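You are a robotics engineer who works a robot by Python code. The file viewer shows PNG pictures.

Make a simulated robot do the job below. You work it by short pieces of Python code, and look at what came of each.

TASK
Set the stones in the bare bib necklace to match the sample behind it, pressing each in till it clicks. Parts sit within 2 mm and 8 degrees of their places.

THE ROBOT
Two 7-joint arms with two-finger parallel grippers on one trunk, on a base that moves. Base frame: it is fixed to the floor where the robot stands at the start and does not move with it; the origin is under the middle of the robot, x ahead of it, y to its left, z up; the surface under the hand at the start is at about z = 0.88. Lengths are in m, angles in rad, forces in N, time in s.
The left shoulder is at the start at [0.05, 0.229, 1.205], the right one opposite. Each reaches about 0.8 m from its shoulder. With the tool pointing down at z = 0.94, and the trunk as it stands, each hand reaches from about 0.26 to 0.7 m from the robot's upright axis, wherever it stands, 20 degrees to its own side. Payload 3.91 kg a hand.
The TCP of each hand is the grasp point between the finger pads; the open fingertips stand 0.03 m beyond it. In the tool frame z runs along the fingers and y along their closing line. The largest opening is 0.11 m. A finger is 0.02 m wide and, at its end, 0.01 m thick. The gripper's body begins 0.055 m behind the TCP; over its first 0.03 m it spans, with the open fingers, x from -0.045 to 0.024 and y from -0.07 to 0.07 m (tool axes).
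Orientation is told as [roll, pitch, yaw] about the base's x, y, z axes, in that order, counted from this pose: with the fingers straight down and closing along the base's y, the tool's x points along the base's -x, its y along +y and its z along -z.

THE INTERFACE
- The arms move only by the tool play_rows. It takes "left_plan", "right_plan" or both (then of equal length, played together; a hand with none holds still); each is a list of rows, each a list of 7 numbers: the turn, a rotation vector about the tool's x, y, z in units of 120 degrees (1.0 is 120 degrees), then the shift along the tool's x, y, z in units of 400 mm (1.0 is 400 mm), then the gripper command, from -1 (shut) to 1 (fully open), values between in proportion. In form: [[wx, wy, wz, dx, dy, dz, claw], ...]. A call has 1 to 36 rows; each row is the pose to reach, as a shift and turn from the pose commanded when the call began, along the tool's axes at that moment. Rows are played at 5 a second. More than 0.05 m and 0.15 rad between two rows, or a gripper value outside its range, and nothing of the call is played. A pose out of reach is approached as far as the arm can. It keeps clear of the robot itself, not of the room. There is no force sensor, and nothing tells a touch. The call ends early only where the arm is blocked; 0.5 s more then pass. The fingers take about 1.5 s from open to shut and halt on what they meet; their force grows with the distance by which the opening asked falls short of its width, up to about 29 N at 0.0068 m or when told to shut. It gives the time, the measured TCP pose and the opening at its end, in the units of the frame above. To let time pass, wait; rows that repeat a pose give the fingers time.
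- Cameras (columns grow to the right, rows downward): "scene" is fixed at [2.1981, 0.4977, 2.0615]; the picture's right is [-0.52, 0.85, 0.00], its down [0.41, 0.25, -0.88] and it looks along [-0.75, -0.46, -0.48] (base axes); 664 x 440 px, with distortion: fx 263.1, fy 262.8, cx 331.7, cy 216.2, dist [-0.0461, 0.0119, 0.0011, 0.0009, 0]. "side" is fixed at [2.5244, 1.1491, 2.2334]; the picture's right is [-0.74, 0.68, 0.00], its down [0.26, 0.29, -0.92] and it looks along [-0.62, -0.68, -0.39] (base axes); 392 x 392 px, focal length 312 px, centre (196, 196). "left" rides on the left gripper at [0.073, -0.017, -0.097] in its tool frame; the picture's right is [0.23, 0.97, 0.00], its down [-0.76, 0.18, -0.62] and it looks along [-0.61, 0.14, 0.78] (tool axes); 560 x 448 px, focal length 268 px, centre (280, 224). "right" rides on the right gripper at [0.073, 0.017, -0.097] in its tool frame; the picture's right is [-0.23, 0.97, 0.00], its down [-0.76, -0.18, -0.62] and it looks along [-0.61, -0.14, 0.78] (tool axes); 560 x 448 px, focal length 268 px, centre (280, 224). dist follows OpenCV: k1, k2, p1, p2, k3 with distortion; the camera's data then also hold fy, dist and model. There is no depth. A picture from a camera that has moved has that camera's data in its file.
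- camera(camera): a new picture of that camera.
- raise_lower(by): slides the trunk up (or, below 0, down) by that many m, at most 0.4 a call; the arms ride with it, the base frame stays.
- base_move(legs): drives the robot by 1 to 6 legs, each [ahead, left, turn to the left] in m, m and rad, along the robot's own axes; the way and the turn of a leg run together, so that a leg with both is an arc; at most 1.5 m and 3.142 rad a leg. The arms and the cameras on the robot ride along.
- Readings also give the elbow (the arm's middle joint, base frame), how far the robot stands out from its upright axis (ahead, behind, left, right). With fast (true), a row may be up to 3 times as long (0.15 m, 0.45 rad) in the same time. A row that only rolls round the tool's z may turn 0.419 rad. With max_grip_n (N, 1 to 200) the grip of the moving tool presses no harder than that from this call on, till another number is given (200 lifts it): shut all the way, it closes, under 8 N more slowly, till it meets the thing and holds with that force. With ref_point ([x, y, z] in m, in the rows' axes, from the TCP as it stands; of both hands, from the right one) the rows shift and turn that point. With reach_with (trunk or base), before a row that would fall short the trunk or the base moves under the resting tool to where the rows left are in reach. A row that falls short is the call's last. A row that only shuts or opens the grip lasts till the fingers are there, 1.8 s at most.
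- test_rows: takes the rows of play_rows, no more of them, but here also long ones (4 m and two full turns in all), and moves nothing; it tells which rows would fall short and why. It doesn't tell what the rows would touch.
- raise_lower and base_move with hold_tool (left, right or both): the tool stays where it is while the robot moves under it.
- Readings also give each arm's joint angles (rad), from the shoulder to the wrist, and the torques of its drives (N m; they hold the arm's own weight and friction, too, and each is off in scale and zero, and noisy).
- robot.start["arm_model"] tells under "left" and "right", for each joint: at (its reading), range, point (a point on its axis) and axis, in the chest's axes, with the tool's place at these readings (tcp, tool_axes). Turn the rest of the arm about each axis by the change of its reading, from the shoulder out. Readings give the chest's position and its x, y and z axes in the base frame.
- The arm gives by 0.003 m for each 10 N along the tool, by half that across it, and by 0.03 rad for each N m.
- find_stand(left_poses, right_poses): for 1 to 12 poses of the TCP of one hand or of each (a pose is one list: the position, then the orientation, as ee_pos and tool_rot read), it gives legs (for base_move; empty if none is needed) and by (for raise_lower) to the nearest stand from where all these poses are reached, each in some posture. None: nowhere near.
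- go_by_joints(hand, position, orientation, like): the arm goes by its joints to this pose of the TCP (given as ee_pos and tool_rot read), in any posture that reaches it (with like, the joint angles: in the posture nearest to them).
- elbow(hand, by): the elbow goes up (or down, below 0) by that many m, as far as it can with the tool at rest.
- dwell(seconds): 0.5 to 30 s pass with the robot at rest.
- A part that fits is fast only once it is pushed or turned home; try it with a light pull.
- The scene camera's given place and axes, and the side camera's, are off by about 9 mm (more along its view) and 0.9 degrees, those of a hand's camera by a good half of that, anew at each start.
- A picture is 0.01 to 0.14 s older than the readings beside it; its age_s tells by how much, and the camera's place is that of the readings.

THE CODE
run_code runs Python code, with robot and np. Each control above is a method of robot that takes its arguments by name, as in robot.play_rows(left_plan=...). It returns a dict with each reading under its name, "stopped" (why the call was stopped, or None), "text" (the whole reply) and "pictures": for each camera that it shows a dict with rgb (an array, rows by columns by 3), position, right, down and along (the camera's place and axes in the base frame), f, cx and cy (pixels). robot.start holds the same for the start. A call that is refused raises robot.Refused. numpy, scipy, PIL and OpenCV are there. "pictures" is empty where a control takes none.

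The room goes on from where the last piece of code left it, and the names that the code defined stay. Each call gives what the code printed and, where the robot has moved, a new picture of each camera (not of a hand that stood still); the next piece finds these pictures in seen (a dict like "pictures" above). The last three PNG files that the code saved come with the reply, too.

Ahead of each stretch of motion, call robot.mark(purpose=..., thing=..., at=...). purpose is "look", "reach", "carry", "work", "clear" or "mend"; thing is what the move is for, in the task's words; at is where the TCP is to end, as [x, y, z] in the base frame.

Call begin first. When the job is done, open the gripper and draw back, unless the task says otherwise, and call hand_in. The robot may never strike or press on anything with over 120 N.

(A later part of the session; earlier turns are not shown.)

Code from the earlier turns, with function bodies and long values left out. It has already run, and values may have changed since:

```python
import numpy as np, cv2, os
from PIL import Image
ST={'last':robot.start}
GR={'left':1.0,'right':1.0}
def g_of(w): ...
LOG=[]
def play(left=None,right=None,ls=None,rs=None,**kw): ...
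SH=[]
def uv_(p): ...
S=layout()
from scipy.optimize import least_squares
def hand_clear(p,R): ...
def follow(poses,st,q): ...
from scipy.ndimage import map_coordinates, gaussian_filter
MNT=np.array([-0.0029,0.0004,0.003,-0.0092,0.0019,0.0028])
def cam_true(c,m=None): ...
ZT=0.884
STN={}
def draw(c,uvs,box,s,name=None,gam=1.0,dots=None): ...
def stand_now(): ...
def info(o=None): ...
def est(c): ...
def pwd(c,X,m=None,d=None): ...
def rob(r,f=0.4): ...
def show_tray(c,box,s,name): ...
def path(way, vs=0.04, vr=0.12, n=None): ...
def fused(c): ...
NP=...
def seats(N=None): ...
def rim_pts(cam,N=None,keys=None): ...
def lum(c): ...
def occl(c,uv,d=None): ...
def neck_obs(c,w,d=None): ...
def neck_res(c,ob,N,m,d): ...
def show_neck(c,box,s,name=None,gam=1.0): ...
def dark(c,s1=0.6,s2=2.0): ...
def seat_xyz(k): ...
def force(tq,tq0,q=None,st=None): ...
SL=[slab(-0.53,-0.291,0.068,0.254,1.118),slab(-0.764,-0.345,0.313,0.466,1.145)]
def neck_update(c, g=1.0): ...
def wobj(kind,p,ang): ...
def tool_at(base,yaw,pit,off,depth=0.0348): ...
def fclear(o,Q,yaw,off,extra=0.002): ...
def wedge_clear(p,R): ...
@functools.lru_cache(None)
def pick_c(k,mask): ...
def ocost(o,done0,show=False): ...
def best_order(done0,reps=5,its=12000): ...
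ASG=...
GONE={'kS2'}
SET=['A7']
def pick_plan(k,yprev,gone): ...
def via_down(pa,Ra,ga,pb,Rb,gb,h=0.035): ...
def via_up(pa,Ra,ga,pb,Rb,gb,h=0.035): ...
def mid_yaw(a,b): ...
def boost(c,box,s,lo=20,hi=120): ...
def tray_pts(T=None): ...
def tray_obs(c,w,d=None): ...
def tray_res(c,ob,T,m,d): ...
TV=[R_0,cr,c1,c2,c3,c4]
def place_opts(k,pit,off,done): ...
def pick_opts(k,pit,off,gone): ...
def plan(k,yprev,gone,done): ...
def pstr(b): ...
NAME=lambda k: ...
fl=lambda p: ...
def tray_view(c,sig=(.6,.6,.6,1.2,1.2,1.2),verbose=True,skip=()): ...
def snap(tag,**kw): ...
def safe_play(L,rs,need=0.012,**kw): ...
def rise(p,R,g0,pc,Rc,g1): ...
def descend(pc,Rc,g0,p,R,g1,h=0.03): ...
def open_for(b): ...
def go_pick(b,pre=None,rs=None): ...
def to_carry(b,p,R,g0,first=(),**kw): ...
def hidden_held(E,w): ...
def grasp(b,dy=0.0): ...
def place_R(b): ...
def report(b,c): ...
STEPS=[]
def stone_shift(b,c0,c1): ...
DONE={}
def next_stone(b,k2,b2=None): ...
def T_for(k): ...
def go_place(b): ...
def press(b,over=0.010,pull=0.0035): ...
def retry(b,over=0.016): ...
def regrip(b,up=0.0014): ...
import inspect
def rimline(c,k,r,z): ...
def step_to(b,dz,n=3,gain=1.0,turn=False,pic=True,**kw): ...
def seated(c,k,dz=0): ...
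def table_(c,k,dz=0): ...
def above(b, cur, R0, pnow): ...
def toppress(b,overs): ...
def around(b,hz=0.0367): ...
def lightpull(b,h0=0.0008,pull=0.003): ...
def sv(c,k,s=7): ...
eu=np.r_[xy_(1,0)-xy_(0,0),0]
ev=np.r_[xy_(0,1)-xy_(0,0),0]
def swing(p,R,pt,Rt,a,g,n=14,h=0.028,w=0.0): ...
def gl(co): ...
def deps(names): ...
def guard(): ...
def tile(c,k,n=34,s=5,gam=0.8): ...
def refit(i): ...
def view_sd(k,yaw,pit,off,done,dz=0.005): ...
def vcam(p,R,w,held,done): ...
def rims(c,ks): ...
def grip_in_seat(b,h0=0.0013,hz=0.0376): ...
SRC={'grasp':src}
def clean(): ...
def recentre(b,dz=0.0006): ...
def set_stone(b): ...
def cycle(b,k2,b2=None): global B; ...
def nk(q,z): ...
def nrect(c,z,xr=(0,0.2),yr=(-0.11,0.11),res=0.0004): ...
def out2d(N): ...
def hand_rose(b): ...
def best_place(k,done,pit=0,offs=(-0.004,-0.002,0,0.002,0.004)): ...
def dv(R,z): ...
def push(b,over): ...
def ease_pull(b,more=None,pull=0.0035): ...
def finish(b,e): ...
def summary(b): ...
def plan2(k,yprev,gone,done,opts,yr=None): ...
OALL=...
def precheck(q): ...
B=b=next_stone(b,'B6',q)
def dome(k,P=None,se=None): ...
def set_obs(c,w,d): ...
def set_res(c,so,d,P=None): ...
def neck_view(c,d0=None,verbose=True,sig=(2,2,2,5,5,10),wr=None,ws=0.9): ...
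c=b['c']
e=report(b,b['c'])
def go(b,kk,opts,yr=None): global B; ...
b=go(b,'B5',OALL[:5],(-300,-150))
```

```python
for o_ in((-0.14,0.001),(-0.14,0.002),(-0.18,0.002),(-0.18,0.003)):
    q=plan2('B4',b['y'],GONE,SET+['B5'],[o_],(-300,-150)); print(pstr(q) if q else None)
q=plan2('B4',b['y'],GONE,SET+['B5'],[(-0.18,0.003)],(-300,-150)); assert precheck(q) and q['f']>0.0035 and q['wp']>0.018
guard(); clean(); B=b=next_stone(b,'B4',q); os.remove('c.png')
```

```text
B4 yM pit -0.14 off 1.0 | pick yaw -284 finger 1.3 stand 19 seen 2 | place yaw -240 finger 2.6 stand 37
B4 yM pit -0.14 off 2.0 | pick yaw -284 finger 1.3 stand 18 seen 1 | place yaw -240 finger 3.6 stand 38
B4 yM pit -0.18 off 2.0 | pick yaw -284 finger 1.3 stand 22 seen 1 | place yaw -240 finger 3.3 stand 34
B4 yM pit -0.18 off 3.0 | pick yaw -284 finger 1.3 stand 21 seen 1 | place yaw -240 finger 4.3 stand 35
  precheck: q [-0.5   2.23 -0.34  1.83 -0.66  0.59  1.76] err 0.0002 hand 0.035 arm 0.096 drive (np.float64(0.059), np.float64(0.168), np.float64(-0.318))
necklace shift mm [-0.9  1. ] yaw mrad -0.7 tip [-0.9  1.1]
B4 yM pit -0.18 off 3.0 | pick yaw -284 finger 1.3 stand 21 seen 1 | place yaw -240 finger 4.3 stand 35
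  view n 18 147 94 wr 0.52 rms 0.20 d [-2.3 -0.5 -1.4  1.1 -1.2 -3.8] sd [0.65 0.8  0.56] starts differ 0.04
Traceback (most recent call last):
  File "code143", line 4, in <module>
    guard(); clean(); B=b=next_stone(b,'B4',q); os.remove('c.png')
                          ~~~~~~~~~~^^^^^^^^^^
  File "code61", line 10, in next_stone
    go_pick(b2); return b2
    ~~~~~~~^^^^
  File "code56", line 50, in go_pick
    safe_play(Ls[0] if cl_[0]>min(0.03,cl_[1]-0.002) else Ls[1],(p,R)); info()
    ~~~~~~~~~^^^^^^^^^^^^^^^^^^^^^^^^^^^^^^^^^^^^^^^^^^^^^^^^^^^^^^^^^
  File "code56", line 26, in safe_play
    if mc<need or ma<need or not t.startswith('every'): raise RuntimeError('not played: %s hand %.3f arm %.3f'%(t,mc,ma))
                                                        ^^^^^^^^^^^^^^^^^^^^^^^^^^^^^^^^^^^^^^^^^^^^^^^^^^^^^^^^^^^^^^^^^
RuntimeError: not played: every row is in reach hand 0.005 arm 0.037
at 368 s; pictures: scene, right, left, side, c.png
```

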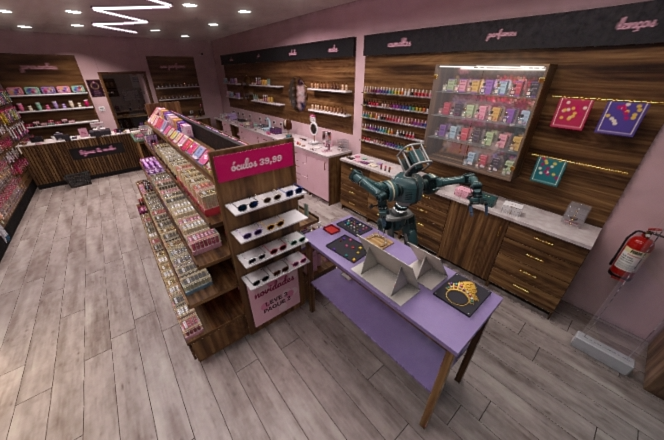

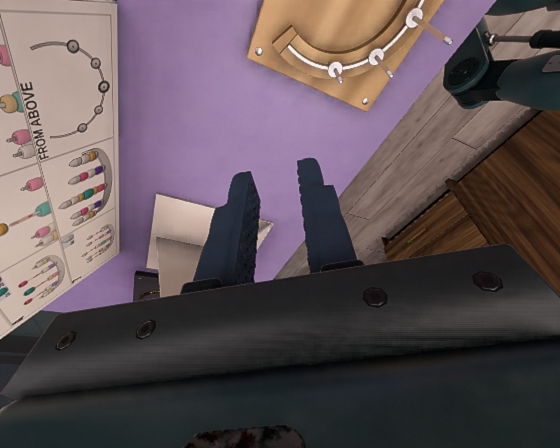

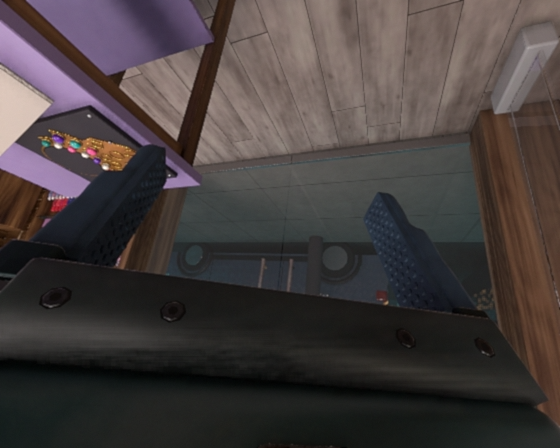

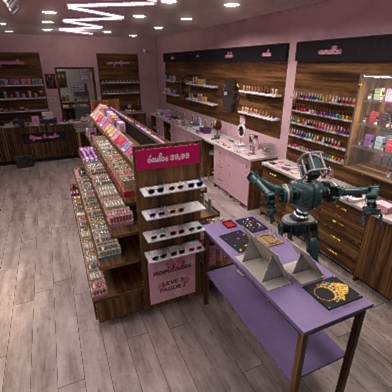

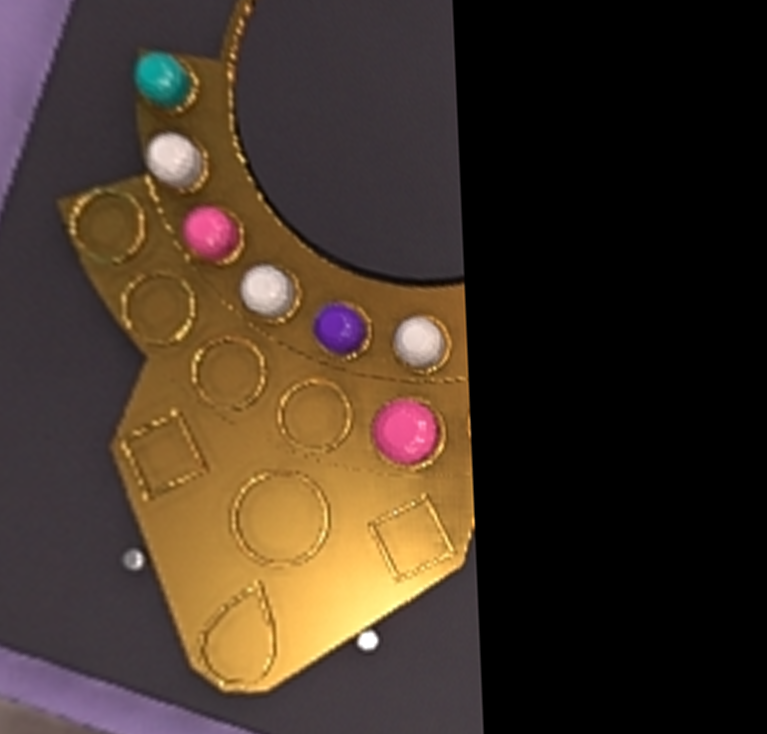

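```python
def via_path(pc,Rc,g0,p,R,g1):
    # from the carry pose to a hover pose, bowing away from the stands as little as is needed
    up=np.array([0,0,1.]); ax=-R[:,2]; best=None
    for a_ in(0,0.02,0.04,0.06):
        for v_ in(0,0.03):
            for h_ in(0.04,0.08):
                m=p+up*0.012+ax*h_-eu*a_-ev*v_
                L=path([(pc,Rc,g0),(m,R,g1),(p+up*0.016-eu*a_*0.1,R,g1)],vs=0.042,vr=0.135)+[(p+up*0.005,R,g1),(p,R,g1)]
                cl=min(hand_clear(x,r) for x,r,_ in L); sc=min(cl,0.03)-0.0002*len(L)
                if best is None or sc>best[0]: best=(sc,L,cl,a_,v_,h_)
    print('  via',np.round(best[2:],3),len(best[1])); return best[1]
s_=STN['yM']; pg,Rg=tool_at(np.r_[s_['x'],s_['y'],ZT],b['yp'],b['pit'],b['off'],0.0335); ph=pg+[0,0,0.013]; go_=g_of(open_for(b))
p,R=fused(snap('T')); L=via_path(p,R,GR['right'],ph,Rg,go_); print([int(hand_clear(x,r)*1e3) for x,r,_ in L])
print(follow(L,stand_now(),np.array(ST['last']['right_joint angles']))[:4])
# check the stand's model against this picture
c=snap('T'); U=[]
for o_,e1,e2,a_,b_ in SL[1:]:
    t_=np.linspace(0,1,30)[:,None]; X=np.vstack([o_+e1*a_*t_,o_+e1*a_+e2*b_*t_,o_+e1*a_*(1-t_)+e2*b_,o_+e2*b_*(1-t_)]); X=X[(X-c['position'])@c['along']>0.02]; U+=list(pwd(c,X))
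clean(); draw(c,[],(0,0,560,448),2,'a.png',1.0,[u for u in U if abs(u).max()<2000]);
```

```text
via [0.   0.   0.   0.04] 11
[168, 135, 99, 60, 23, 0, 0, 0, 0, 1, 0]
(array([-0.86533104,  1.824484  ,  0.2616573 ,  1.09708372, -1.10260899,
        1.11975971,  1.27445302]), np.float64(0.0001975886517946261), np.float64(1.9452168580781034e-05), np.float64(0.0028146264944423002))
at 368 s; pictures: a.png
```

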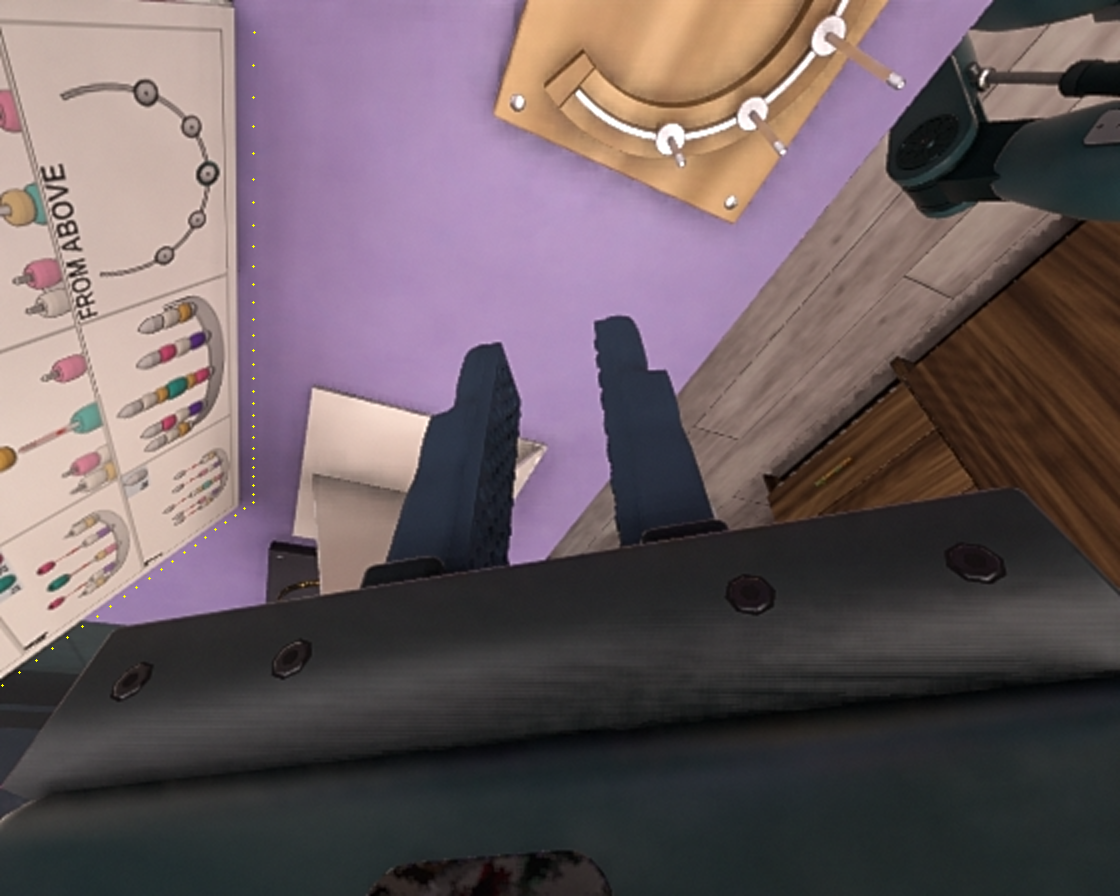

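```python
B=b=q; print(pstr(b),SET)
pg,Rg=tool_at(np.r_[s_['x'],s_['y'],ZT],b['yp'],b['pit'],b['off'],0.0335); ph=pg+[0,0,0.013]; go_=g_of(open_for(b))
p,R=fused(snap('T')); L=via_path(p,R,GR['right'],ph,Rg,go_); print([int(hand_clear(x,r)*1e3) for x,r,_ in L])
print(follow(L,stand_now(),np.array(ST['last']['right_joint angles']))[:4]); print([np.round(np.r_[uv_(x),x[2]],3).tolist() for x,r,_ in L]); clean()
```

```text
B4 yM pit -0.18 off 3.0 | pick yaw -284 finger 1.3 stand 21 seen 1 | place yaw -240 finger 4.3 stand 35 ['A7', 'A6', 'A5', 'A4', 'A1', 'A9', 'A8', 'A3', 'A2', 'B7', 'B6', 'B5']
  via [0.02 0.02 0.03 0.04] 11
[167, 136, 102, 69, 39, 20, 38, 31, 20, 19, 19]
(array([ 0.23322928,  1.51620467, -0.4570261 ,  1.12669334, -1.38398088,
        1.22460797,  2.29203877]), np.float64(0.00019394250288715947), np.float64(0.019638132978894517), np.float64(0.03735270387101339))
[[-0.784, 0.203, 1.108], [-0.792, 0.23, 1.091], [-0.801, 0.261, 1.071], [-0.811, 0.295, 1.05], [-0.82, 0.329, 1.028], [-0.83, 0.362, 1.007], [-0.839, 0.393, 0.987], [-0.829, 0.414, 0.966], [-0.816, 0.43, 0.947], [-0.814, 0.43, 0.936], [-0.814, 0.43, 0.931]]
at 368 s; pictures: none, as the robot has not moved
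```

```python
def via_path(pc,Rc,g0,p,R,g1):
    up=np.array([0,0,1.]); ax=-R[:,2]; best=None
    for a_ in(0,0.02,0.04,0.06):
        for v_ in(0,0.03):
            for h_ in(0.04,0.08):
                m=p+up*0.012+ax*h_-eu*a_-ev*v_
                L=path([(pc,Rc,g0),(m,R,g1),(p+up*0.016-eu*a_*0.1,R,g1)],vs=0.042,vr=0.135)+[(p+up*0.005,R,g1),(p,R,g1)]
                cl=[hand_clear(x,r) for x,r,_ in L]; sc=min(min(cl),0.03)+0.5*min(min(cl[:-3]),0.035)-0.0002*len(L)-0.01*(a_+v_)
                if best is None or sc>best[0]: best=(sc,L,min(cl),a_,v_,h_)
    print('  via',np.round(best[2:],3),[int(hand_clear(x,r)*1e3) for x,r,_ in best[1]]); return best[1]
def hover_at(b,L,rs):
    s_=STN[ASG[b['k']]]; safe_play(L,rs); info()
    c=snap('hover'); TV.append(c); p,R=tray_view(c); b['c']=c
    print('  stone in tool',(R.T@(np.r_[s_['x'],s_['y'],ZT]-p)*1e3).round(2)); show_tray(c,(130,40,430,260),4,'a.png'); return c
robot.mark(purpose='reach',thing=NAME('B4'),at=fl(pg))
c=hover_at(b,via_path(p,R,GR['right'],ph,Rg,go_),(p,R))
```

```text
via [0.02 0.04 0.   0.08] [170, 143, 114, 86, 61, 36, 50, 69, 52, 36, 22, 19, 19]
t 370.7 tcp [0.8568, -0.1379, 0.929] rot [0.002, -0.178, 1.331] w 0.0233 q [0.218, 1.513, -0.438, 1.133, -1.391, 1.227, 2.3] elb [0.5857, -0.2999, 1.1837] sw 81 st [ 0.104 -0.047  0.952] zc 1.2037
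  tray view ['yM', 'tM1', 'sq1'] 26 rms 0.43 d [-0.9 -1.9  1.  -0.6  0.9  0.2] sd [0.09 0.11 0.17]
  stone in tool [ 3.29 -2.42 46.07]
at 371 s; pictures: scene, right, side, a.png
```

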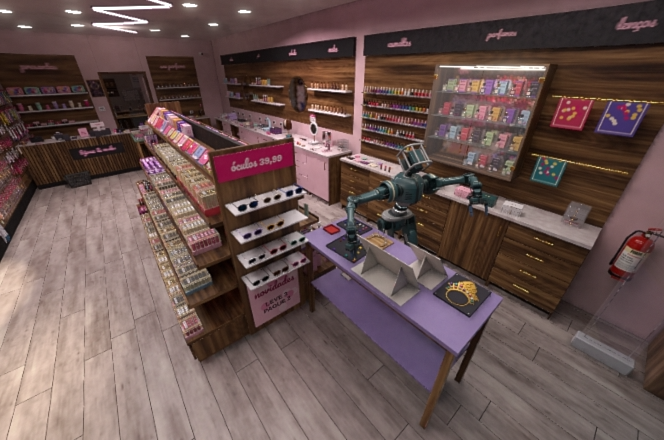

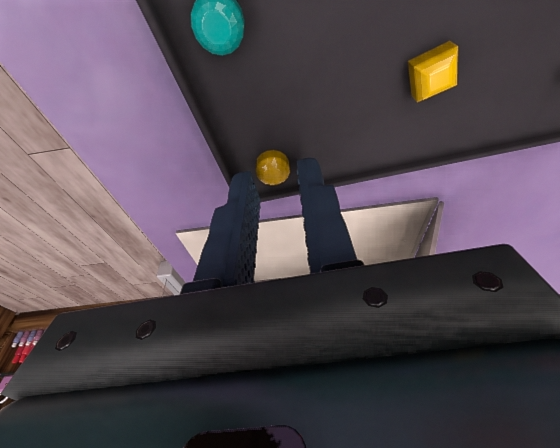

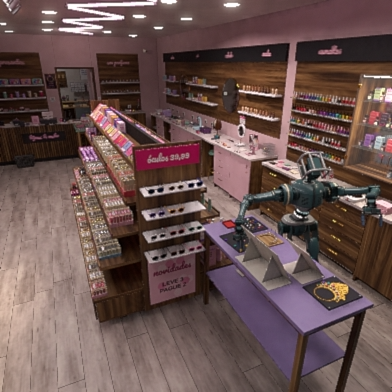

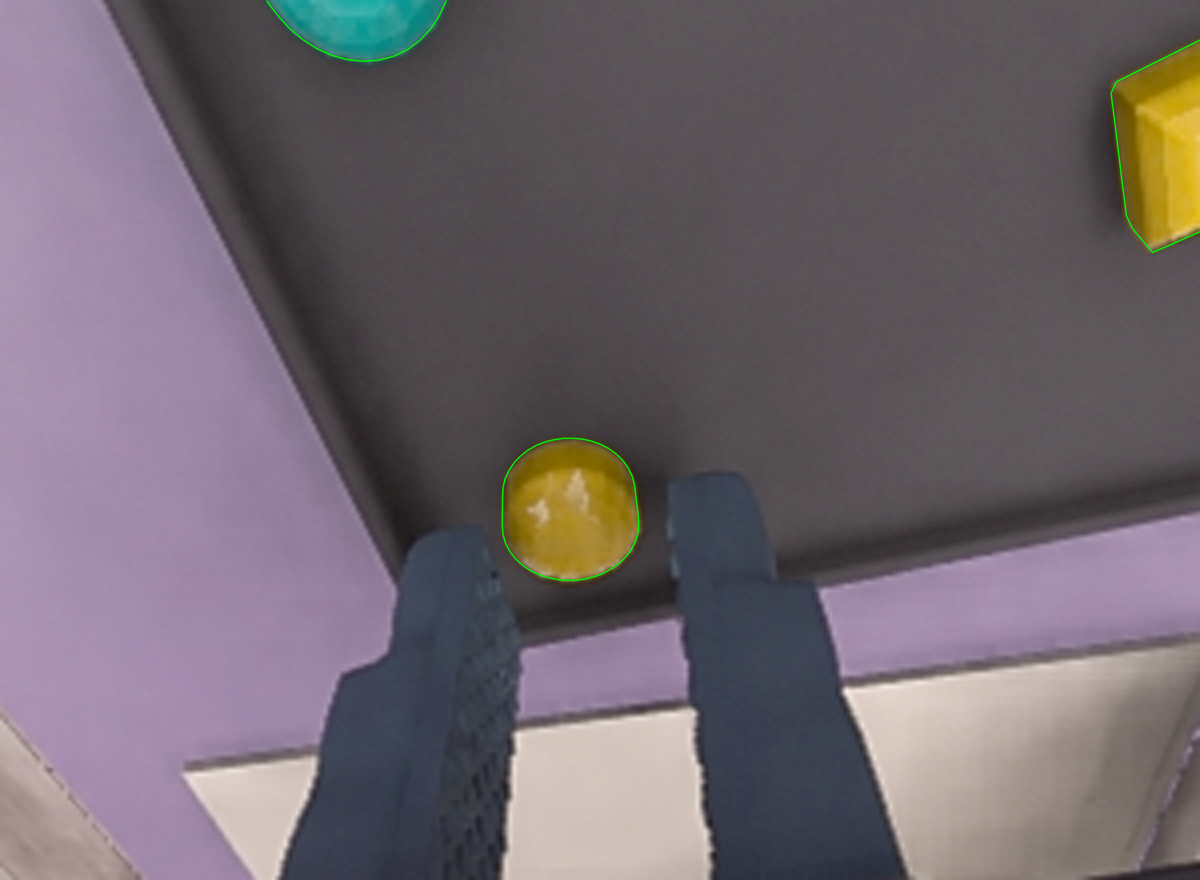

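```python
rise0=rise
def rise_via(p,R,g0,pc,Rc,g1):
    L=rise0(p,R,g0,pc,Rc,g1)
    if min(hand_clear(x,r) for x,r,_ in L[3:])>0.03: return L
    up=np.array([0,0,1.]); ax=-R[:,2]; best=None
    for a_ in(0.02,0.04,0.06):
        for v_ in(0,0.03):
            for h_ in(0.04,0.08):
                m=p+up*0.02+ax*h_-eu*a_-ev*v_; p1=p+up*0.016-eu*a_*0.05
                L=[(p+up*0.004,R,g0),(p1,R,g0)]+path([(p1,R,g0),(m,R,g0),(pc,Rc,g1)],vs=0.042,vr=0.135)
                cl=[hand_clear(x,r) for x,r,_ in L]; sc=min(min(cl),0.03)+0.5*min(min(cl[3:]),0.035)-0.0002*len(L)-0.01*(a_+v_)
                if best is None or sc>best[0]: best=(sc,L,min(cl),a_,v_,h_)
    print('  via',np.round(best[2:],3),[int(hand_clear(x,r)*1e3) for x,r,_ in best[1]]); return best[1]
SRC['go_place']=inspect.getsource(go_place).replace('L=rise(','L=rise_via('); exec(SRC['go_place'])
clean(); grasp(b); set_stone(b)
```

```text
local [-0.03  0.21]
  tray view ['tM1', 'sq1'] 25 rms 0.45 d [-1.1 -1.7  1.  -0.5  0.6  0.6] sd [0.08 0.11 0.16]
  width 0.0171 by map [ 3.13  0.2  35.68]
  by outline [ 2.98 -0.2  35.71] 30
  via [0.02 0.04 0.03 0.08] [20, 22, 34, 49, 66, 45, 54, 82, 109, 139, 170, 192]
t 381.0 tcp [0.763, 0.5824, 0.9426] rot [-0.001, -0.182, 2.096] w 0.0171 q [-0.155, 1.765, -0.258, 1.84, -1.312, 1.019, 2.136] elb [0.6583, 0.3118, 1.2585] sw 66 st [0.181 0.565 0.935] zc 1.2056
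  view n 160 89 94 wr 0.25 rms 0.18 d [-0.4 -0.1 -0.5  0.2 -1.6 -3.4] sd [0.13 0.15 0.16] starts differ 0.01
  stone-seat [-0.8  -1.34 10.  ] tilt mrad [0. 6.] 
  view n 157 85 100 wr 0.25 rms 0.19 d [ 0.3 -1.3 -2.3  0.2 -0.7 -4. ] sd [0.11 0.13 0.15] starts differ 0.04
  stone-seat [-0.24 -0.39  4.9 ] tilt mrad [3. 2.] 
  force [-0. -0. -0.]
  view n 141 89 96 wr 0.25 rms 0.20 d [-1.9 -0.4 -1.   0.5 -0.3 -3.2] sd [0.11 0.12 0.14] starts differ 0.01
  stone-seat [0.2  0.07 0.99] tilt mrad [2. 3.] 
  force [1.8 1.2 0.3]
  stone-seat [0.   0.33 0.11] tilt mrad [0. 7.] 
  peak: sank 0.98 slip px -0.1 (0.98) force [-0.1 -4.3 16.4] w 0.0171
  stone-seat [-0.04  0.33  0.05] tilt mrad [1. 6.] 
  stone-seat [-0.05  0.32  0.15] tilt mrad [-4.  5.] 
  PULL: hand rose 1.7, stone against necklace 0.10 mm; slip px 0.0 (0.97) necklace tilt [-1. -5. -2.] w 0.0185
  holds
at 385 s; pictures: scene, right, left, side, s.png
```

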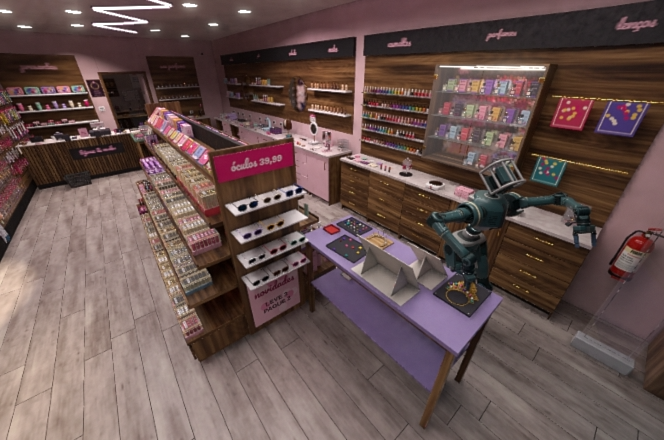

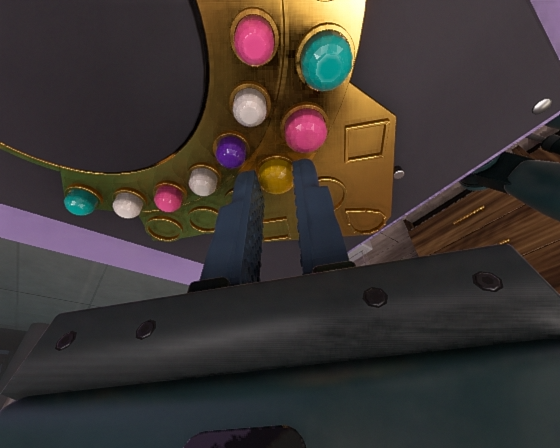

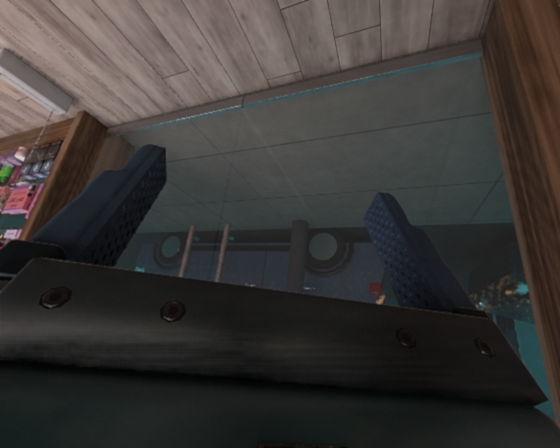

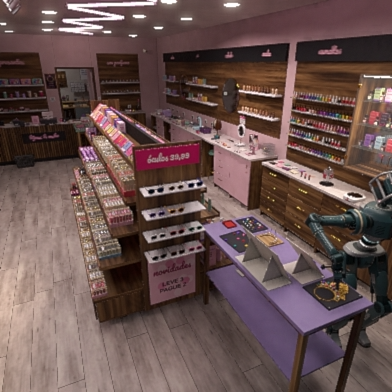

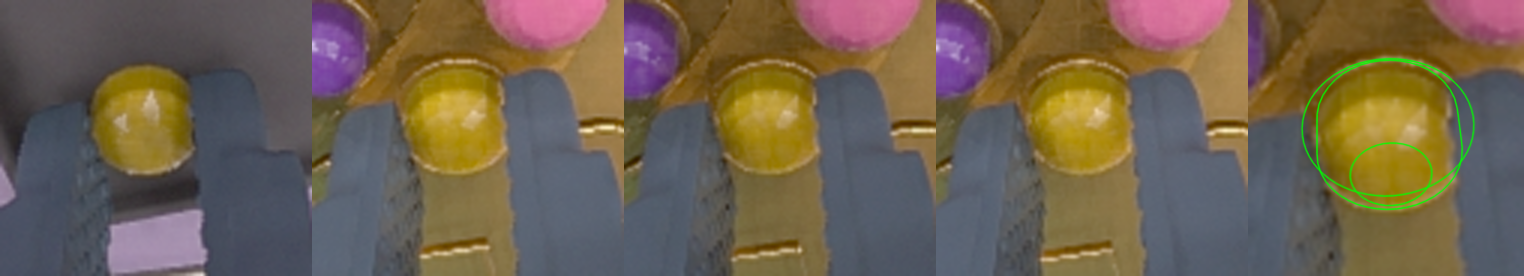

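```python
SRC['go_pick']=inspect.getsource(go_pick).replace("safe_play(Ls[0] if cl_[0]>min(0.03,cl_[1]-0.002) else Ls[1],(p,R))","safe_play(via_path(p,R,GR['right'],ph,Rg,go) if max(cl_)<0.026 else Ls[0] if cl_[0]>min(0.03,cl_[1]-0.002) else Ls[1],(p,R))"); exec(SRC['go_pick'])
b=go(b,'B3',OALL[:5])
```

```text
precheck: q [-0.68  2.37 -0.15  1.78 -0.84  0.63  2.32] err 0.0002 hand 0.079 arm 0.154 drive (np.float64(0.074), np.float64(0.195), np.float64(-0.351))
necklace shift mm [-0.4  1.8] yaw mrad 1.3 tip [-0.5  1.6]
B3 kM1 pit 0.00 off 4.0 | pick yaw -254 finger 26.5 stand 122 seen 5 | place yaw -255 finger 5.9 stand 77
  view n 0 193 126 wr 0.35 rms 0.18 d [-0.7  1.1 -1.8  3.6 -1.  -3.2] sd [0.57 0.77 0.57] starts differ 0.02
t 395.7 tcp [0.7379, -0.2531, 0.9317] rot [-0.004, -0.001, 1.856] w 0.0289 q [0.202, 1.84, -0.852, 1.421, -1.154, 1.005, 1.806] elb [0.5043, -0.3649, 1.2759] sw 52 st [ 0.047 -0.09   0.935] zc 1.2048
  tray view ['tM1', 'pM1', 'rM', 'kM1', 'big'] 37 rms 0.32 d [-0.8 -0.6  0.4  0.8  0.8  0.5] sd [0.09 0.09 0.1 ]
  stone in tool [ 4.88 -0.46 47.91] wanted [ 4.  -0.  46.5]
  local [-0.06 -0.01]
  tray view ['tM1', 'pM1', 'big'] 31 rms 0.38 d [-0.9 -0.3  0.2  0.5  0.2 -0.1] sd [0.12 0.09 0.1 ]
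  width 0.0173 by map [ 4.19  0.33 34.56]
  by outline [ 4.23 -0.2  34.56] 31
t 406.6 tcp [0.7725, 0.617, 0.9381] rot [0.001, -0.003, 1.829] w 0.0173 q [-0.567, 2.066, -0.042, 1.843, -1.253, 0.855, 2.548] elb [0.6763, 0.405, 1.3203] sw 47 st [0.187 0.579 0.948] zc 1.206
  view n 232 95 78 wr 0.41 rms 0.15 d [-0.7  0.   0.   0.6 -1.7 -2.4] sd [0.09 0.13 0.11] starts differ 0.01
  stone-seat [-1.45 -0.46  6.79] tilt mrad [-0. -3.] 
  view n 225 93 80 wr 0.35 rms 0.15 d [-0.4 -0.8 -0.2 -0.3  1.2 -2.9] sd [0.09 0.12 0.11] starts differ 0.00
  stone-seat [0.61 0.57 3.94] tilt mrad [ 0. -1.] 
  force [-0. -0. -0.]
  view n 220 87 85 wr 0.38 rms 0.15 d [-0.3  0.2 -0.7  0.4  1.3 -4.2] sd [0.08 0.11 0.11] starts differ 0.01
  stone-seat [ 0.18 -0.02  0.68] tilt mrad [-1. -2.] 
  force [ 0.9  0.6 -1. ]
  stone-seat [ 0.18 -0.    0.62] tilt mrad [-5.  2.] 
  peak: sank 0.06 slip px 0.0 (1.00) force [-0.2 -3.6 17.7] w 0.0173
  stone-seat [ 0.17 -0.01  0.57] tilt mrad [-3. -2.] 
  stone-seat [-0.18 -0.14  0.77] tilt mrad [16. 14.] 
  PULL: hand rose 2.4, stone against necklace 0.42 mm; slip px 0.2 (0.99) necklace tilt [-17.  22.   2.] w 0.0185
  holds
at 411 s; pictures: scene, right, left, side, s.png
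```

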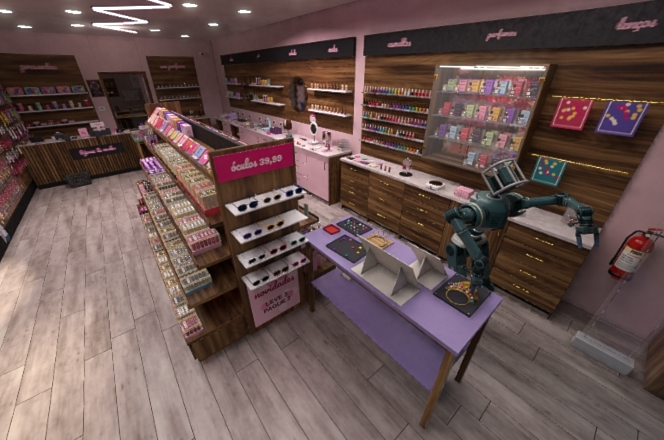

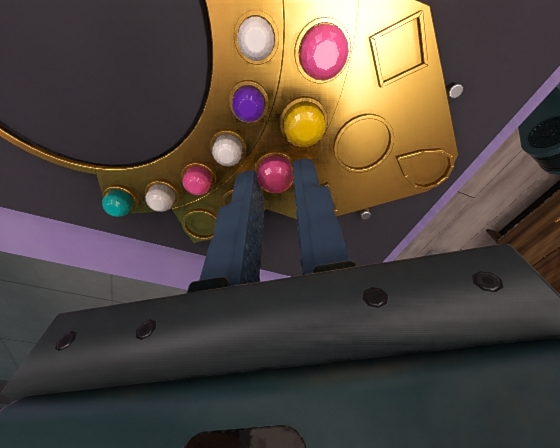

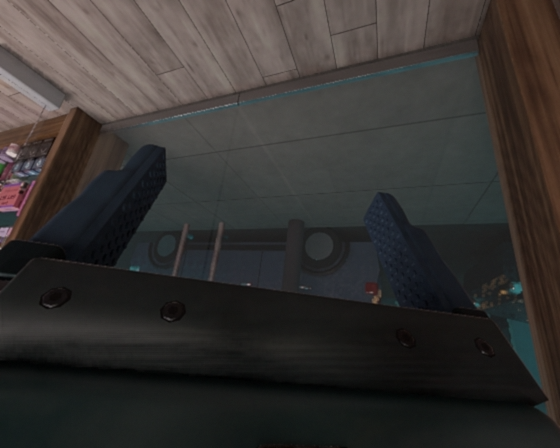

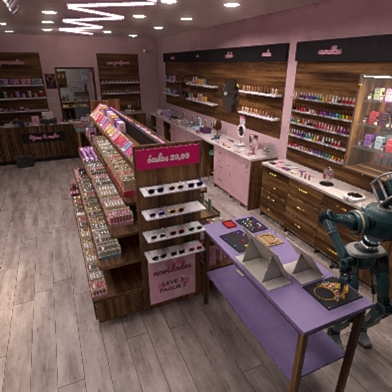

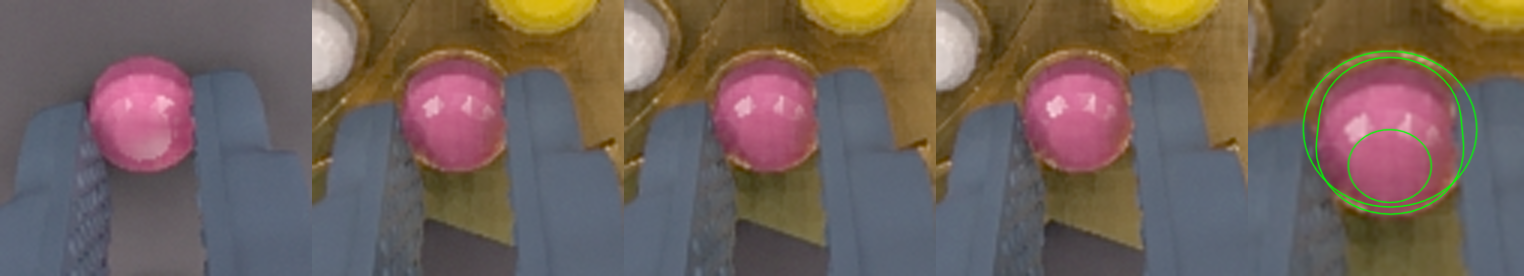

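```python
b=go(b,'B2',OALL[:5],(-270,-150))
for yr in((-275,-200),(-291,-276),(-150,0)):
    q=plan2('B1',b['y'],GONE,SET+['B2'],OALL[:5],yr)
    if q: print(pstr(q),'%.2f'%q['cost']); precheck(q)
```

```text
precheck: q [-0.79  2.47 -0.14  1.66 -0.6   0.63  2.36] err 0.0001 hand 0.102 arm 0.171 drive (np.float64(0.058), np.float64(0.181), np.float64(-0.318))
necklace shift mm [0.  1.7] yaw mrad 4.4 tip [-0.2  1. ]
B2 tM1 pit 0.00 off 4.0 | pick yaw -201 finger 11.6 stand 43 seen 1 | place yaw -267 finger 4.9 stand 101
  view n 18 137 103 wr 1.00 rms 0.19 d [-0.3 -0.7 -1.6  1.4 -1.9  0.5] sd [0.81 0.9  0.51] starts differ 0.02
t 420.4 tcp [0.841, -0.2016, 0.9296] rot [-0.002, 0.0, 2.767] w 0.0287 q [0.161, 1.553, -0.445, 1.1, -1.452, 1.307, 0.831] elb [0.571, -0.3131, 1.1958] sw 76 st [ 0.095 -0.047  0.936] zc 1.2067
  tray view ['tM1', 'pM1'] 28 rms 0.46 d [-2.  -1.1 -0.2 -0.6  0.4 -1.1] sd [0.12 0.12 0.18]
  stone in tool [ 5.44 -1.   46.88] wanted [ 4.  -0.  46.5]
  local [0.12 0.15]
  tray view ['pM1'] 26 rms 0.42 d [-0.5 -1.   1.  -1.2  0.3 -0.8] sd [0.16 0.18 0.22]
  width 0.0175 by map [ 3.7  -1.52 35.86]
  by outline [ 3.65 -0.2  35.86] 32
t 431.0 tcp [0.7931, 0.637, 0.9428] rot [-0.001, -0.001, 1.627] w 0.0175 q [-0.833, 2.239, 0.169, 1.607, -1.025, 0.855, 2.623] elb [0.675, 0.4362, 1.3226] sw 41 st [0.173 0.55  0.93 ] zc 1.2058
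  view n 205 90 81 wr 0.44 rms 0.14 d [ 0.7  0.2 -1.3 -0.5 -1.1 -1.5] sd [0.1  0.18 0.15] starts differ 0.00
  stone-seat [-0.73 -1.32 11.11] tilt mrad [-8. -4.] 
  view n 191 88 76 wr 0.47 rms 0.14 d [-0.3  0.9 -0.2  0.6 -0.7 -0.9] sd [0.09 0.15 0.14] starts differ 0.00
  stone-seat [0.03 0.11 3.83] tilt mrad [-7. -5.] 
  force [-0. -0. -0.]
  view n 195 88 85 wr 0.54 rms 0.15 d [-0.1  0.5 -0.8  0.4 -0.3 -0.7] sd [0.08 0.13 0.13] starts differ 0.00
  stone-seat [-0.14 -0.08  1.63] tilt mrad [-7. -4.] 
  force [-1.5 -1.7  3.3]
  stone-seat [-0.11  0.3  -0.01] tilt mrad [-9. -3.] 
  peak: sank 1.64 slip px 0.0 (1.00) force [-1.  -4.2 15.7] w 0.0175
  stone-seat [-0.11  0.29 -0.01] tilt mrad [-8. -4.] 
  stone-seat [-0.22  0.19  0.11] tilt mrad [10. 11.] 
  PULL: hand rose 2.8, stone against necklace -0.09 mm; slip px -0.2 (0.97) necklace tilt [-18.  19.  -0.] w 0.0182
  holds
B1 pM1 pit 0.00 off -4.0 | pick yaw -14 finger 5.4 stand 162 seen 0 | place yaw -201 finger 2.4 stand 142 1.79
  precheck: q [-0.86  2.38 -0.01  1.51 -0.71  0.75  1.24] err 0.0002 hand 0.124 arm 0.166 drive (np.float64(0.062), np.float64(0.186), np.float64(-0.318))
B1 pM1 pit 0.00 off 4.0 | pick yaw -194 finger 5.4 stand 162 seen 0 | place yaw -282 finger 4.6 stand 122 0.91
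  precheck: q [-0.87  2.51 -0.12  1.51 -0.48  0.69  2.52] err 0.0001 hand 0.123 arm 0.180 drive (np.float64(0.064), np.float64(0.186), np.float64(-0.318))
B1 pM1 pit 0.00 off -4.0 | pick yaw -14 finger 5.4 stand 162 seen 0 | place yaw -102 finger 4.6 stand 171 1.16
  precheck: q [-0.9   2.19  0.25  1.51 -1.04  0.91 -0.3 ] err 0.0002 hand 0.155 arm 0.149 drive (np.float64(0.064), np.float64(0.186), np.float64(-0.318))
at 435 s; pictures: scene, right, left, side, s.png
```

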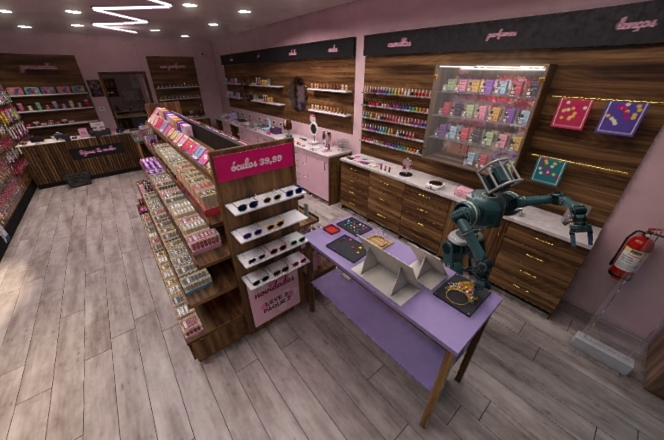

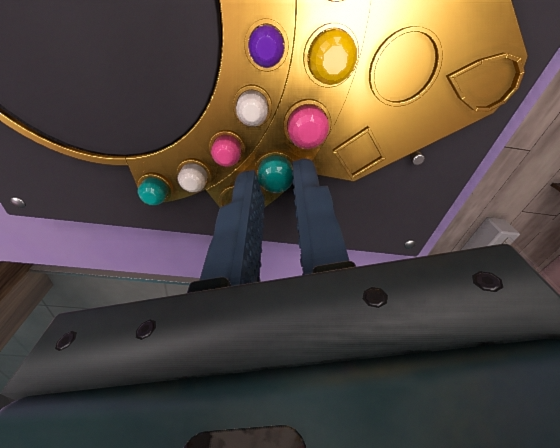

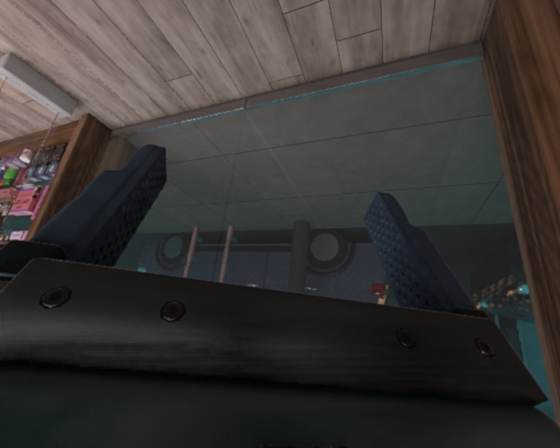

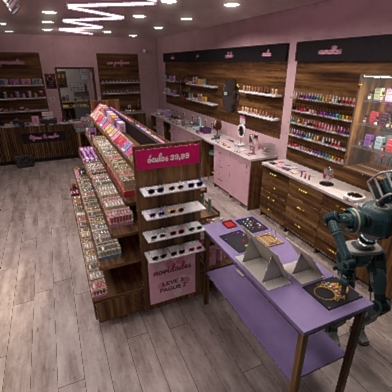

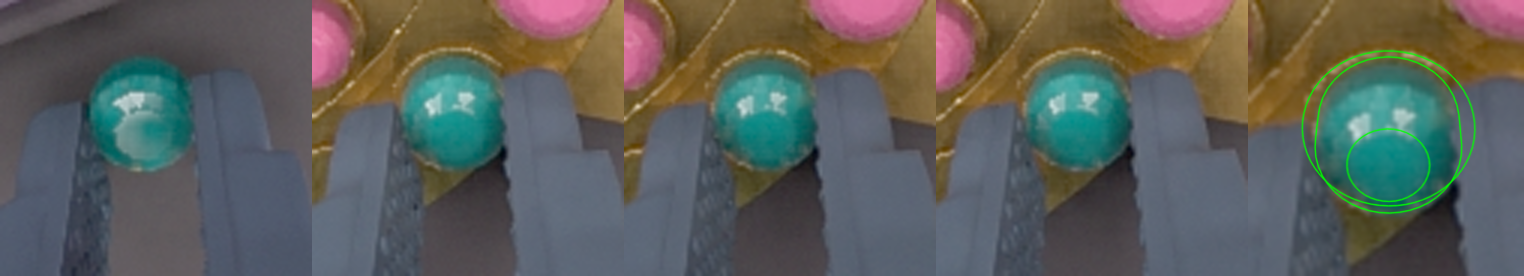

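```python
b=go(b,'B1',OALL[:5],(-291,-276))
```

```text
precheck: q [-0.87  2.51 -0.12  1.51 -0.48  0.69  2.52] err 0.0001 hand 0.123 arm 0.180 drive (np.float64(0.064), np.float64(0.186), np.float64(-0.318))
necklace shift mm [0.7 1. ] yaw mrad 3.7 tip [0.4 0.4]
B1 pM1 pit 0.00 off 4.0 | pick yaw -194 finger 5.4 stand 162 seen 0 | place yaw -282 finger 4.6 stand 122
  view n 0 157 147 wr 1.00 rms 0.18 d [ 0.4  0.8 -1.3  2.7 -2.9  1.7] sd [0.66 0.87 0.64] starts differ 0.02
t 445.2 tcp [0.8231, -0.3156, 0.9303] rot [-0.004, -0.005, 2.9] w 0.0283 q [0.3, 1.581, -0.642, 1.007, -1.372, 1.29, 0.583] elb [0.5446, -0.398, 1.198] sw 72 st [ 0.069 -0.132  0.937] zc 1.2035
  tray view ['pM1'] 38 rms 0.39 d [-1.  -1.2 -0.  -0.5  0.2 -0.7] sd [0.16 0.13 0.27]
  stone in tool [ 4.93 -1.84 46.83] wanted [ 4.   0.  46.5]
  local [0.36 0.02]
  tray view [] 26 rms 0.20 d [-0.7  0.   0.3  0.1  0.1  0.2] sd [0.29 0.28 0.51]
  width 0.0175 by map [ 3.47 -0.9  34.74]
  by outline [ 3.84 -0.2  34.74] 32
t 456.0 tcp [0.8228, 0.6567, 0.9451] rot [-0.002, 0.002, 1.363] w 0.0002 q [-0.829, 2.208, 0.164, 1.548, -1.007, 0.888, 2.824] elb [0.6862, 0.4584, 1.3159] sw 42 st [0.184 0.575 0.942] zc 1.2048
  view n 98 106 87 wr 0.91 rms 0.19 d [-0.1 -1.2 -0.4  0.2 -0.4 -0.9] sd [0.13 0.19 0.19] starts differ 0.00
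  stone-seat [ 1.41  3.51 14.72] tilt mrad [-10.  -1.] 
  view n 96 106 83 wr 1.00 rms 0.19 d [ 0.3 -0.6 -1.   1.  -2.3 -0.8] sd [0.13 0.19 0.18] starts differ 0.00
  stone-seat [-0.07  3.43 13.82] tilt mrad [-18.  -7.] 
  force [-0. -0. -0.]
  view n 99 98 86 wr 0.91 rms 0.19 d [ 0.   0.4 -0.2  2.1 -0.9 -1.1] sd [0.13 0.19 0.19] starts differ 0.00
  stone-seat [ 0.73  3.02 13.53] tilt mrad [-23. -10.] 
  force [-0.3  1.6 19.9]
  view n 97 99 81 wr 0.91 rms 0.19 d [-0.9 -1.1 -0.8  1.5 -1.4  1.2] sd [0.13 0.19 0.18] starts differ 0.01
  stone-seat [ 0.41  0.99 13.55] tilt mrad [-26. -18.] 
  NOT IN THE SEAT
at 460 s; pictures: scene, right, left, side, s.png
```

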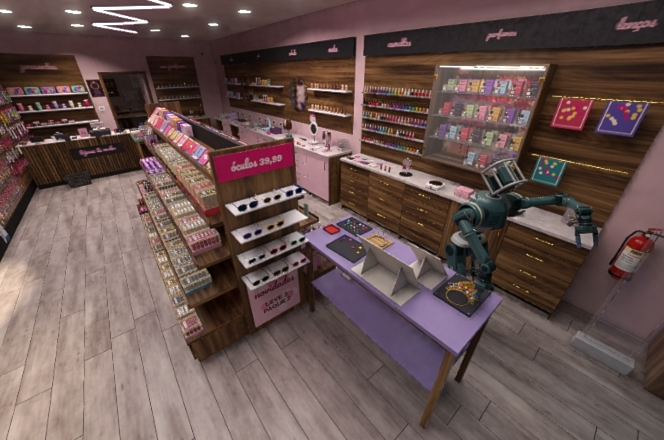

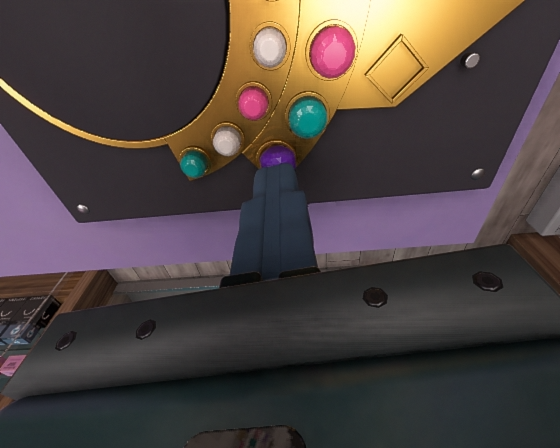

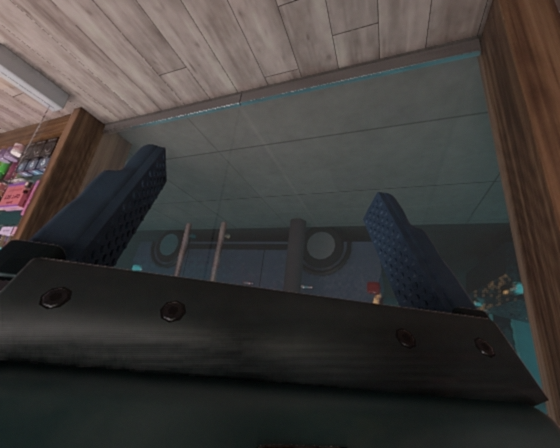

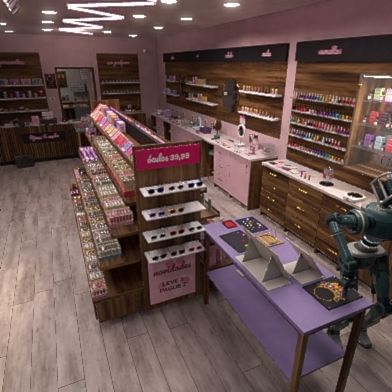

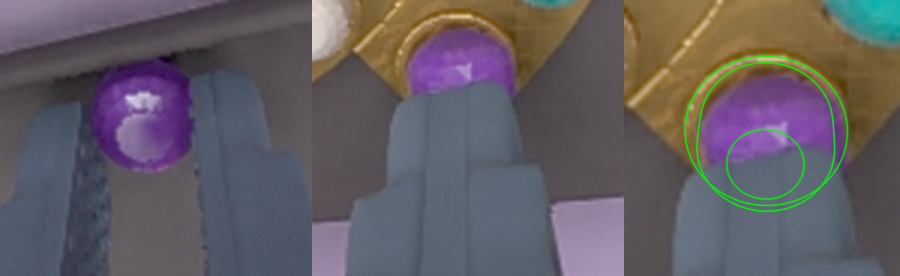

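```python
print([(c['tag'],c.get('w')) for c in SH[-8:]])
for o_ in LOG[-7:]: print(o_['t'],o_['right_ee_pos'],o_['right_grip_width'],o_['right_joint torques'],o_['stopped'])
print(force(LOG[-1]['right_joint torques'],np.array(LOG[-4]['right_joint torques'])).round(1))
box=(215,110,335,230)
clean(); Image.fromarray(np.vstack([np.hstack([draw(SH[i],[],box,4,None,0.7) for i in(-7,-6,-5)]),np.hstack([draw(SH[i],rims(SH[i],['B1']),box,4,None,0.7) for i in(-4,-3,-1)])])).save('a.png')
```

```text
[('hover', 0.0283), ('grip', 0.0175), ('pre', 0.0175), ('N', 0.0174), ('hover', 0.0002), ('near', 0.0002), ('near', 0.0002), ('near', 0.0002)]
446.5 [0.8249, -0.3147, 0.9185] 0.0175 [5.07, 12.27, 6.38, -1.63, -0.08, 0.01, -0.04] None
449.6 [0.5958, -0.1151, 1.1224] 0.0175 [5.22, 7.16, 6.5, -3.71, -0.03, 0.11, -0.08] None
453.6 [0.7096, 0.5922, 1.121] 0.0174 [5.12, 7.0, 6.14, -3.99, -0.12, -0.01, -0.05] None
456.0 [0.8228, 0.6567, 0.9451] 0.0002 [6.46, 4.35, 3.16, -2.56, -0.09, 0.26, -0.09] None
457.7 [0.8212, 0.6559, 0.9448] 0.0002 [-1.01, 1.89, -1.71, 1.78, 0.06, 0.29, -0.05] None
458.7 [0.8217, 0.6559, 0.9445] 0.0002 [-8.79, -1.7, -7.04, 4.7, -0.11, 0.05, -0.08] None
459.7 [0.82, 0.6539, 0.9442] 0.0002 [-10.38, -1.8, -8.95, 5.24, -0.24, 0.66, -0.09] None
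[ 4.2  5.2 39.2]
at 460 s; pictures: a.png
```

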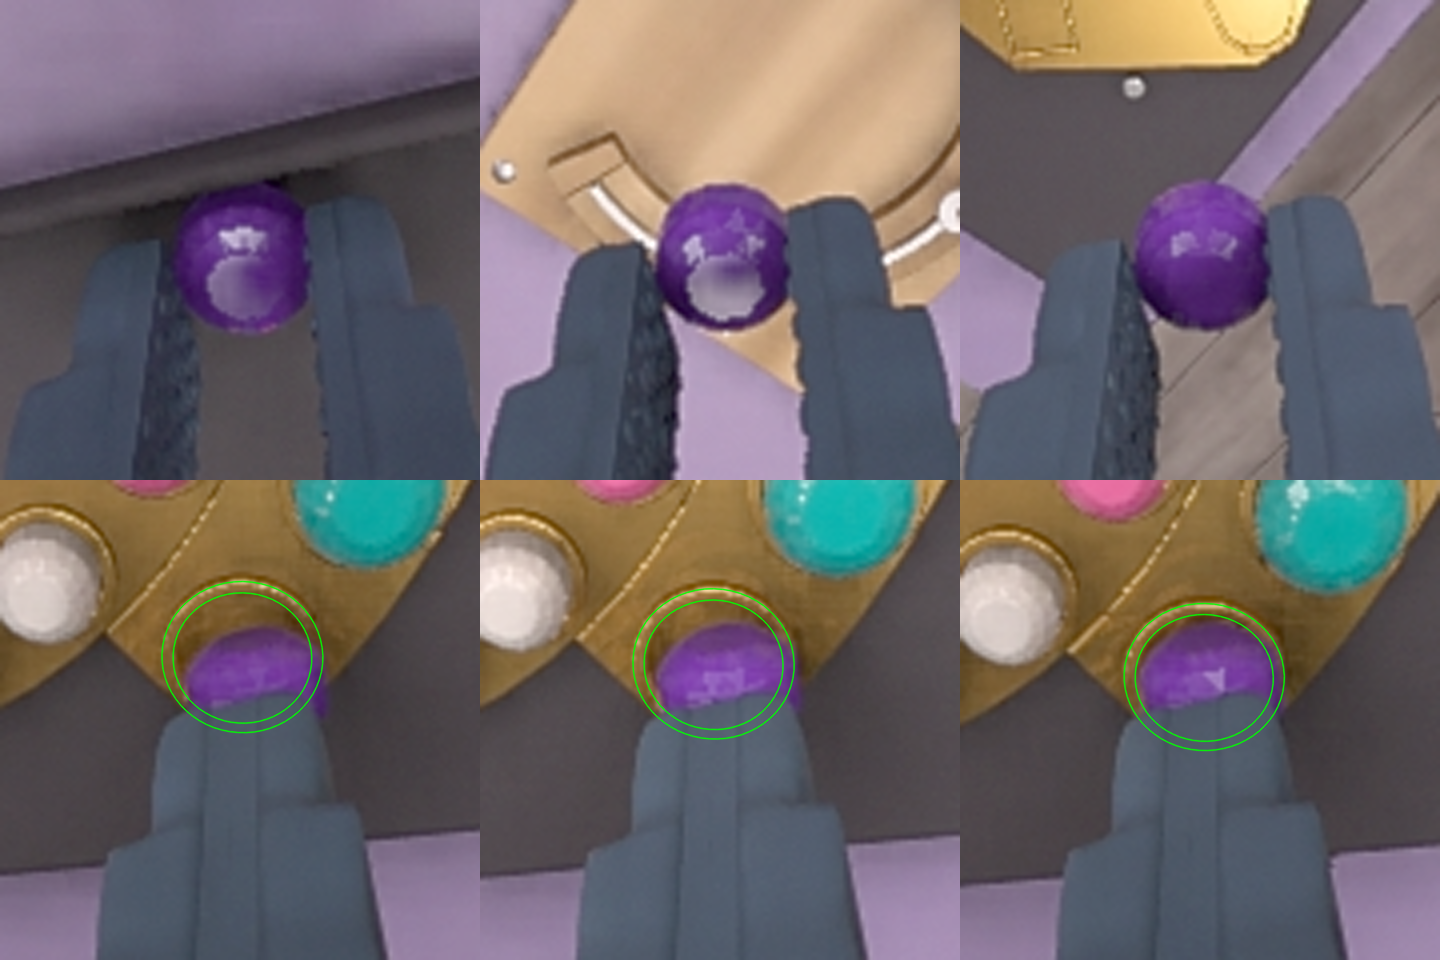

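```python
k='B1'; ph,Rh=est(SH[-4]); pa,Ra=est(SH[-1]); Rt=place_R(b)
pcmd=ph+[0,0,-0.0037]+STEPS[-2]['dp']+STEPS[-1]['dp']+np.r_[-(est(SH[-2])[0]+est(SH[-2])[1]@b['HS']-seat_xyz(k))[:2],0]
print(((pcmd-pa)*1e3).round(1))
robot.mark(purpose='mend',thing=NAME(k),at=fl(pa+[0,0,0.008]))
gr=g_of(0.027); pe=pa+[0,0,0.0008]
o=play(right=[(pcmd*0.6+pe*0.4,Rt,-1),(pcmd*0.2+pe*0.8,Rt,-1),(pe,Rt,-1),(pe+[0,0,0.005],Rt,-1),(pe+[0,0,0.007],Rt,gr),(pe+[0,0,0.007],Rt,gr)],rs=(pcmd,Rt))
c=snap('look'); p,R=neck_view(c); b['c']=c; print(o['right_grip_width'],(R.T@(seat_xyz(k)-p)*1e3).round(2))
Image.fromarray(np.hstack([draw(c,rims(c,['B1']),(235,115,325,205),7,None,0.7),draw(c,[],(235,115,325,205),7,None,0.7)])).save('a.png')
```

```text
[ -0.3  -5.8 -26.3]
  view n 116 109 85 wr 0.80 rms 0.17 d [ 0.5 -0.9 -0.4  1.4 -0.9 -0.7] sd [0.14 0.21 0.18] starts differ 0.02
0.0271 [ 0.43 -1.25 57.2 ]
at 461 s; pictures: scene, right, left, side, a.png
```

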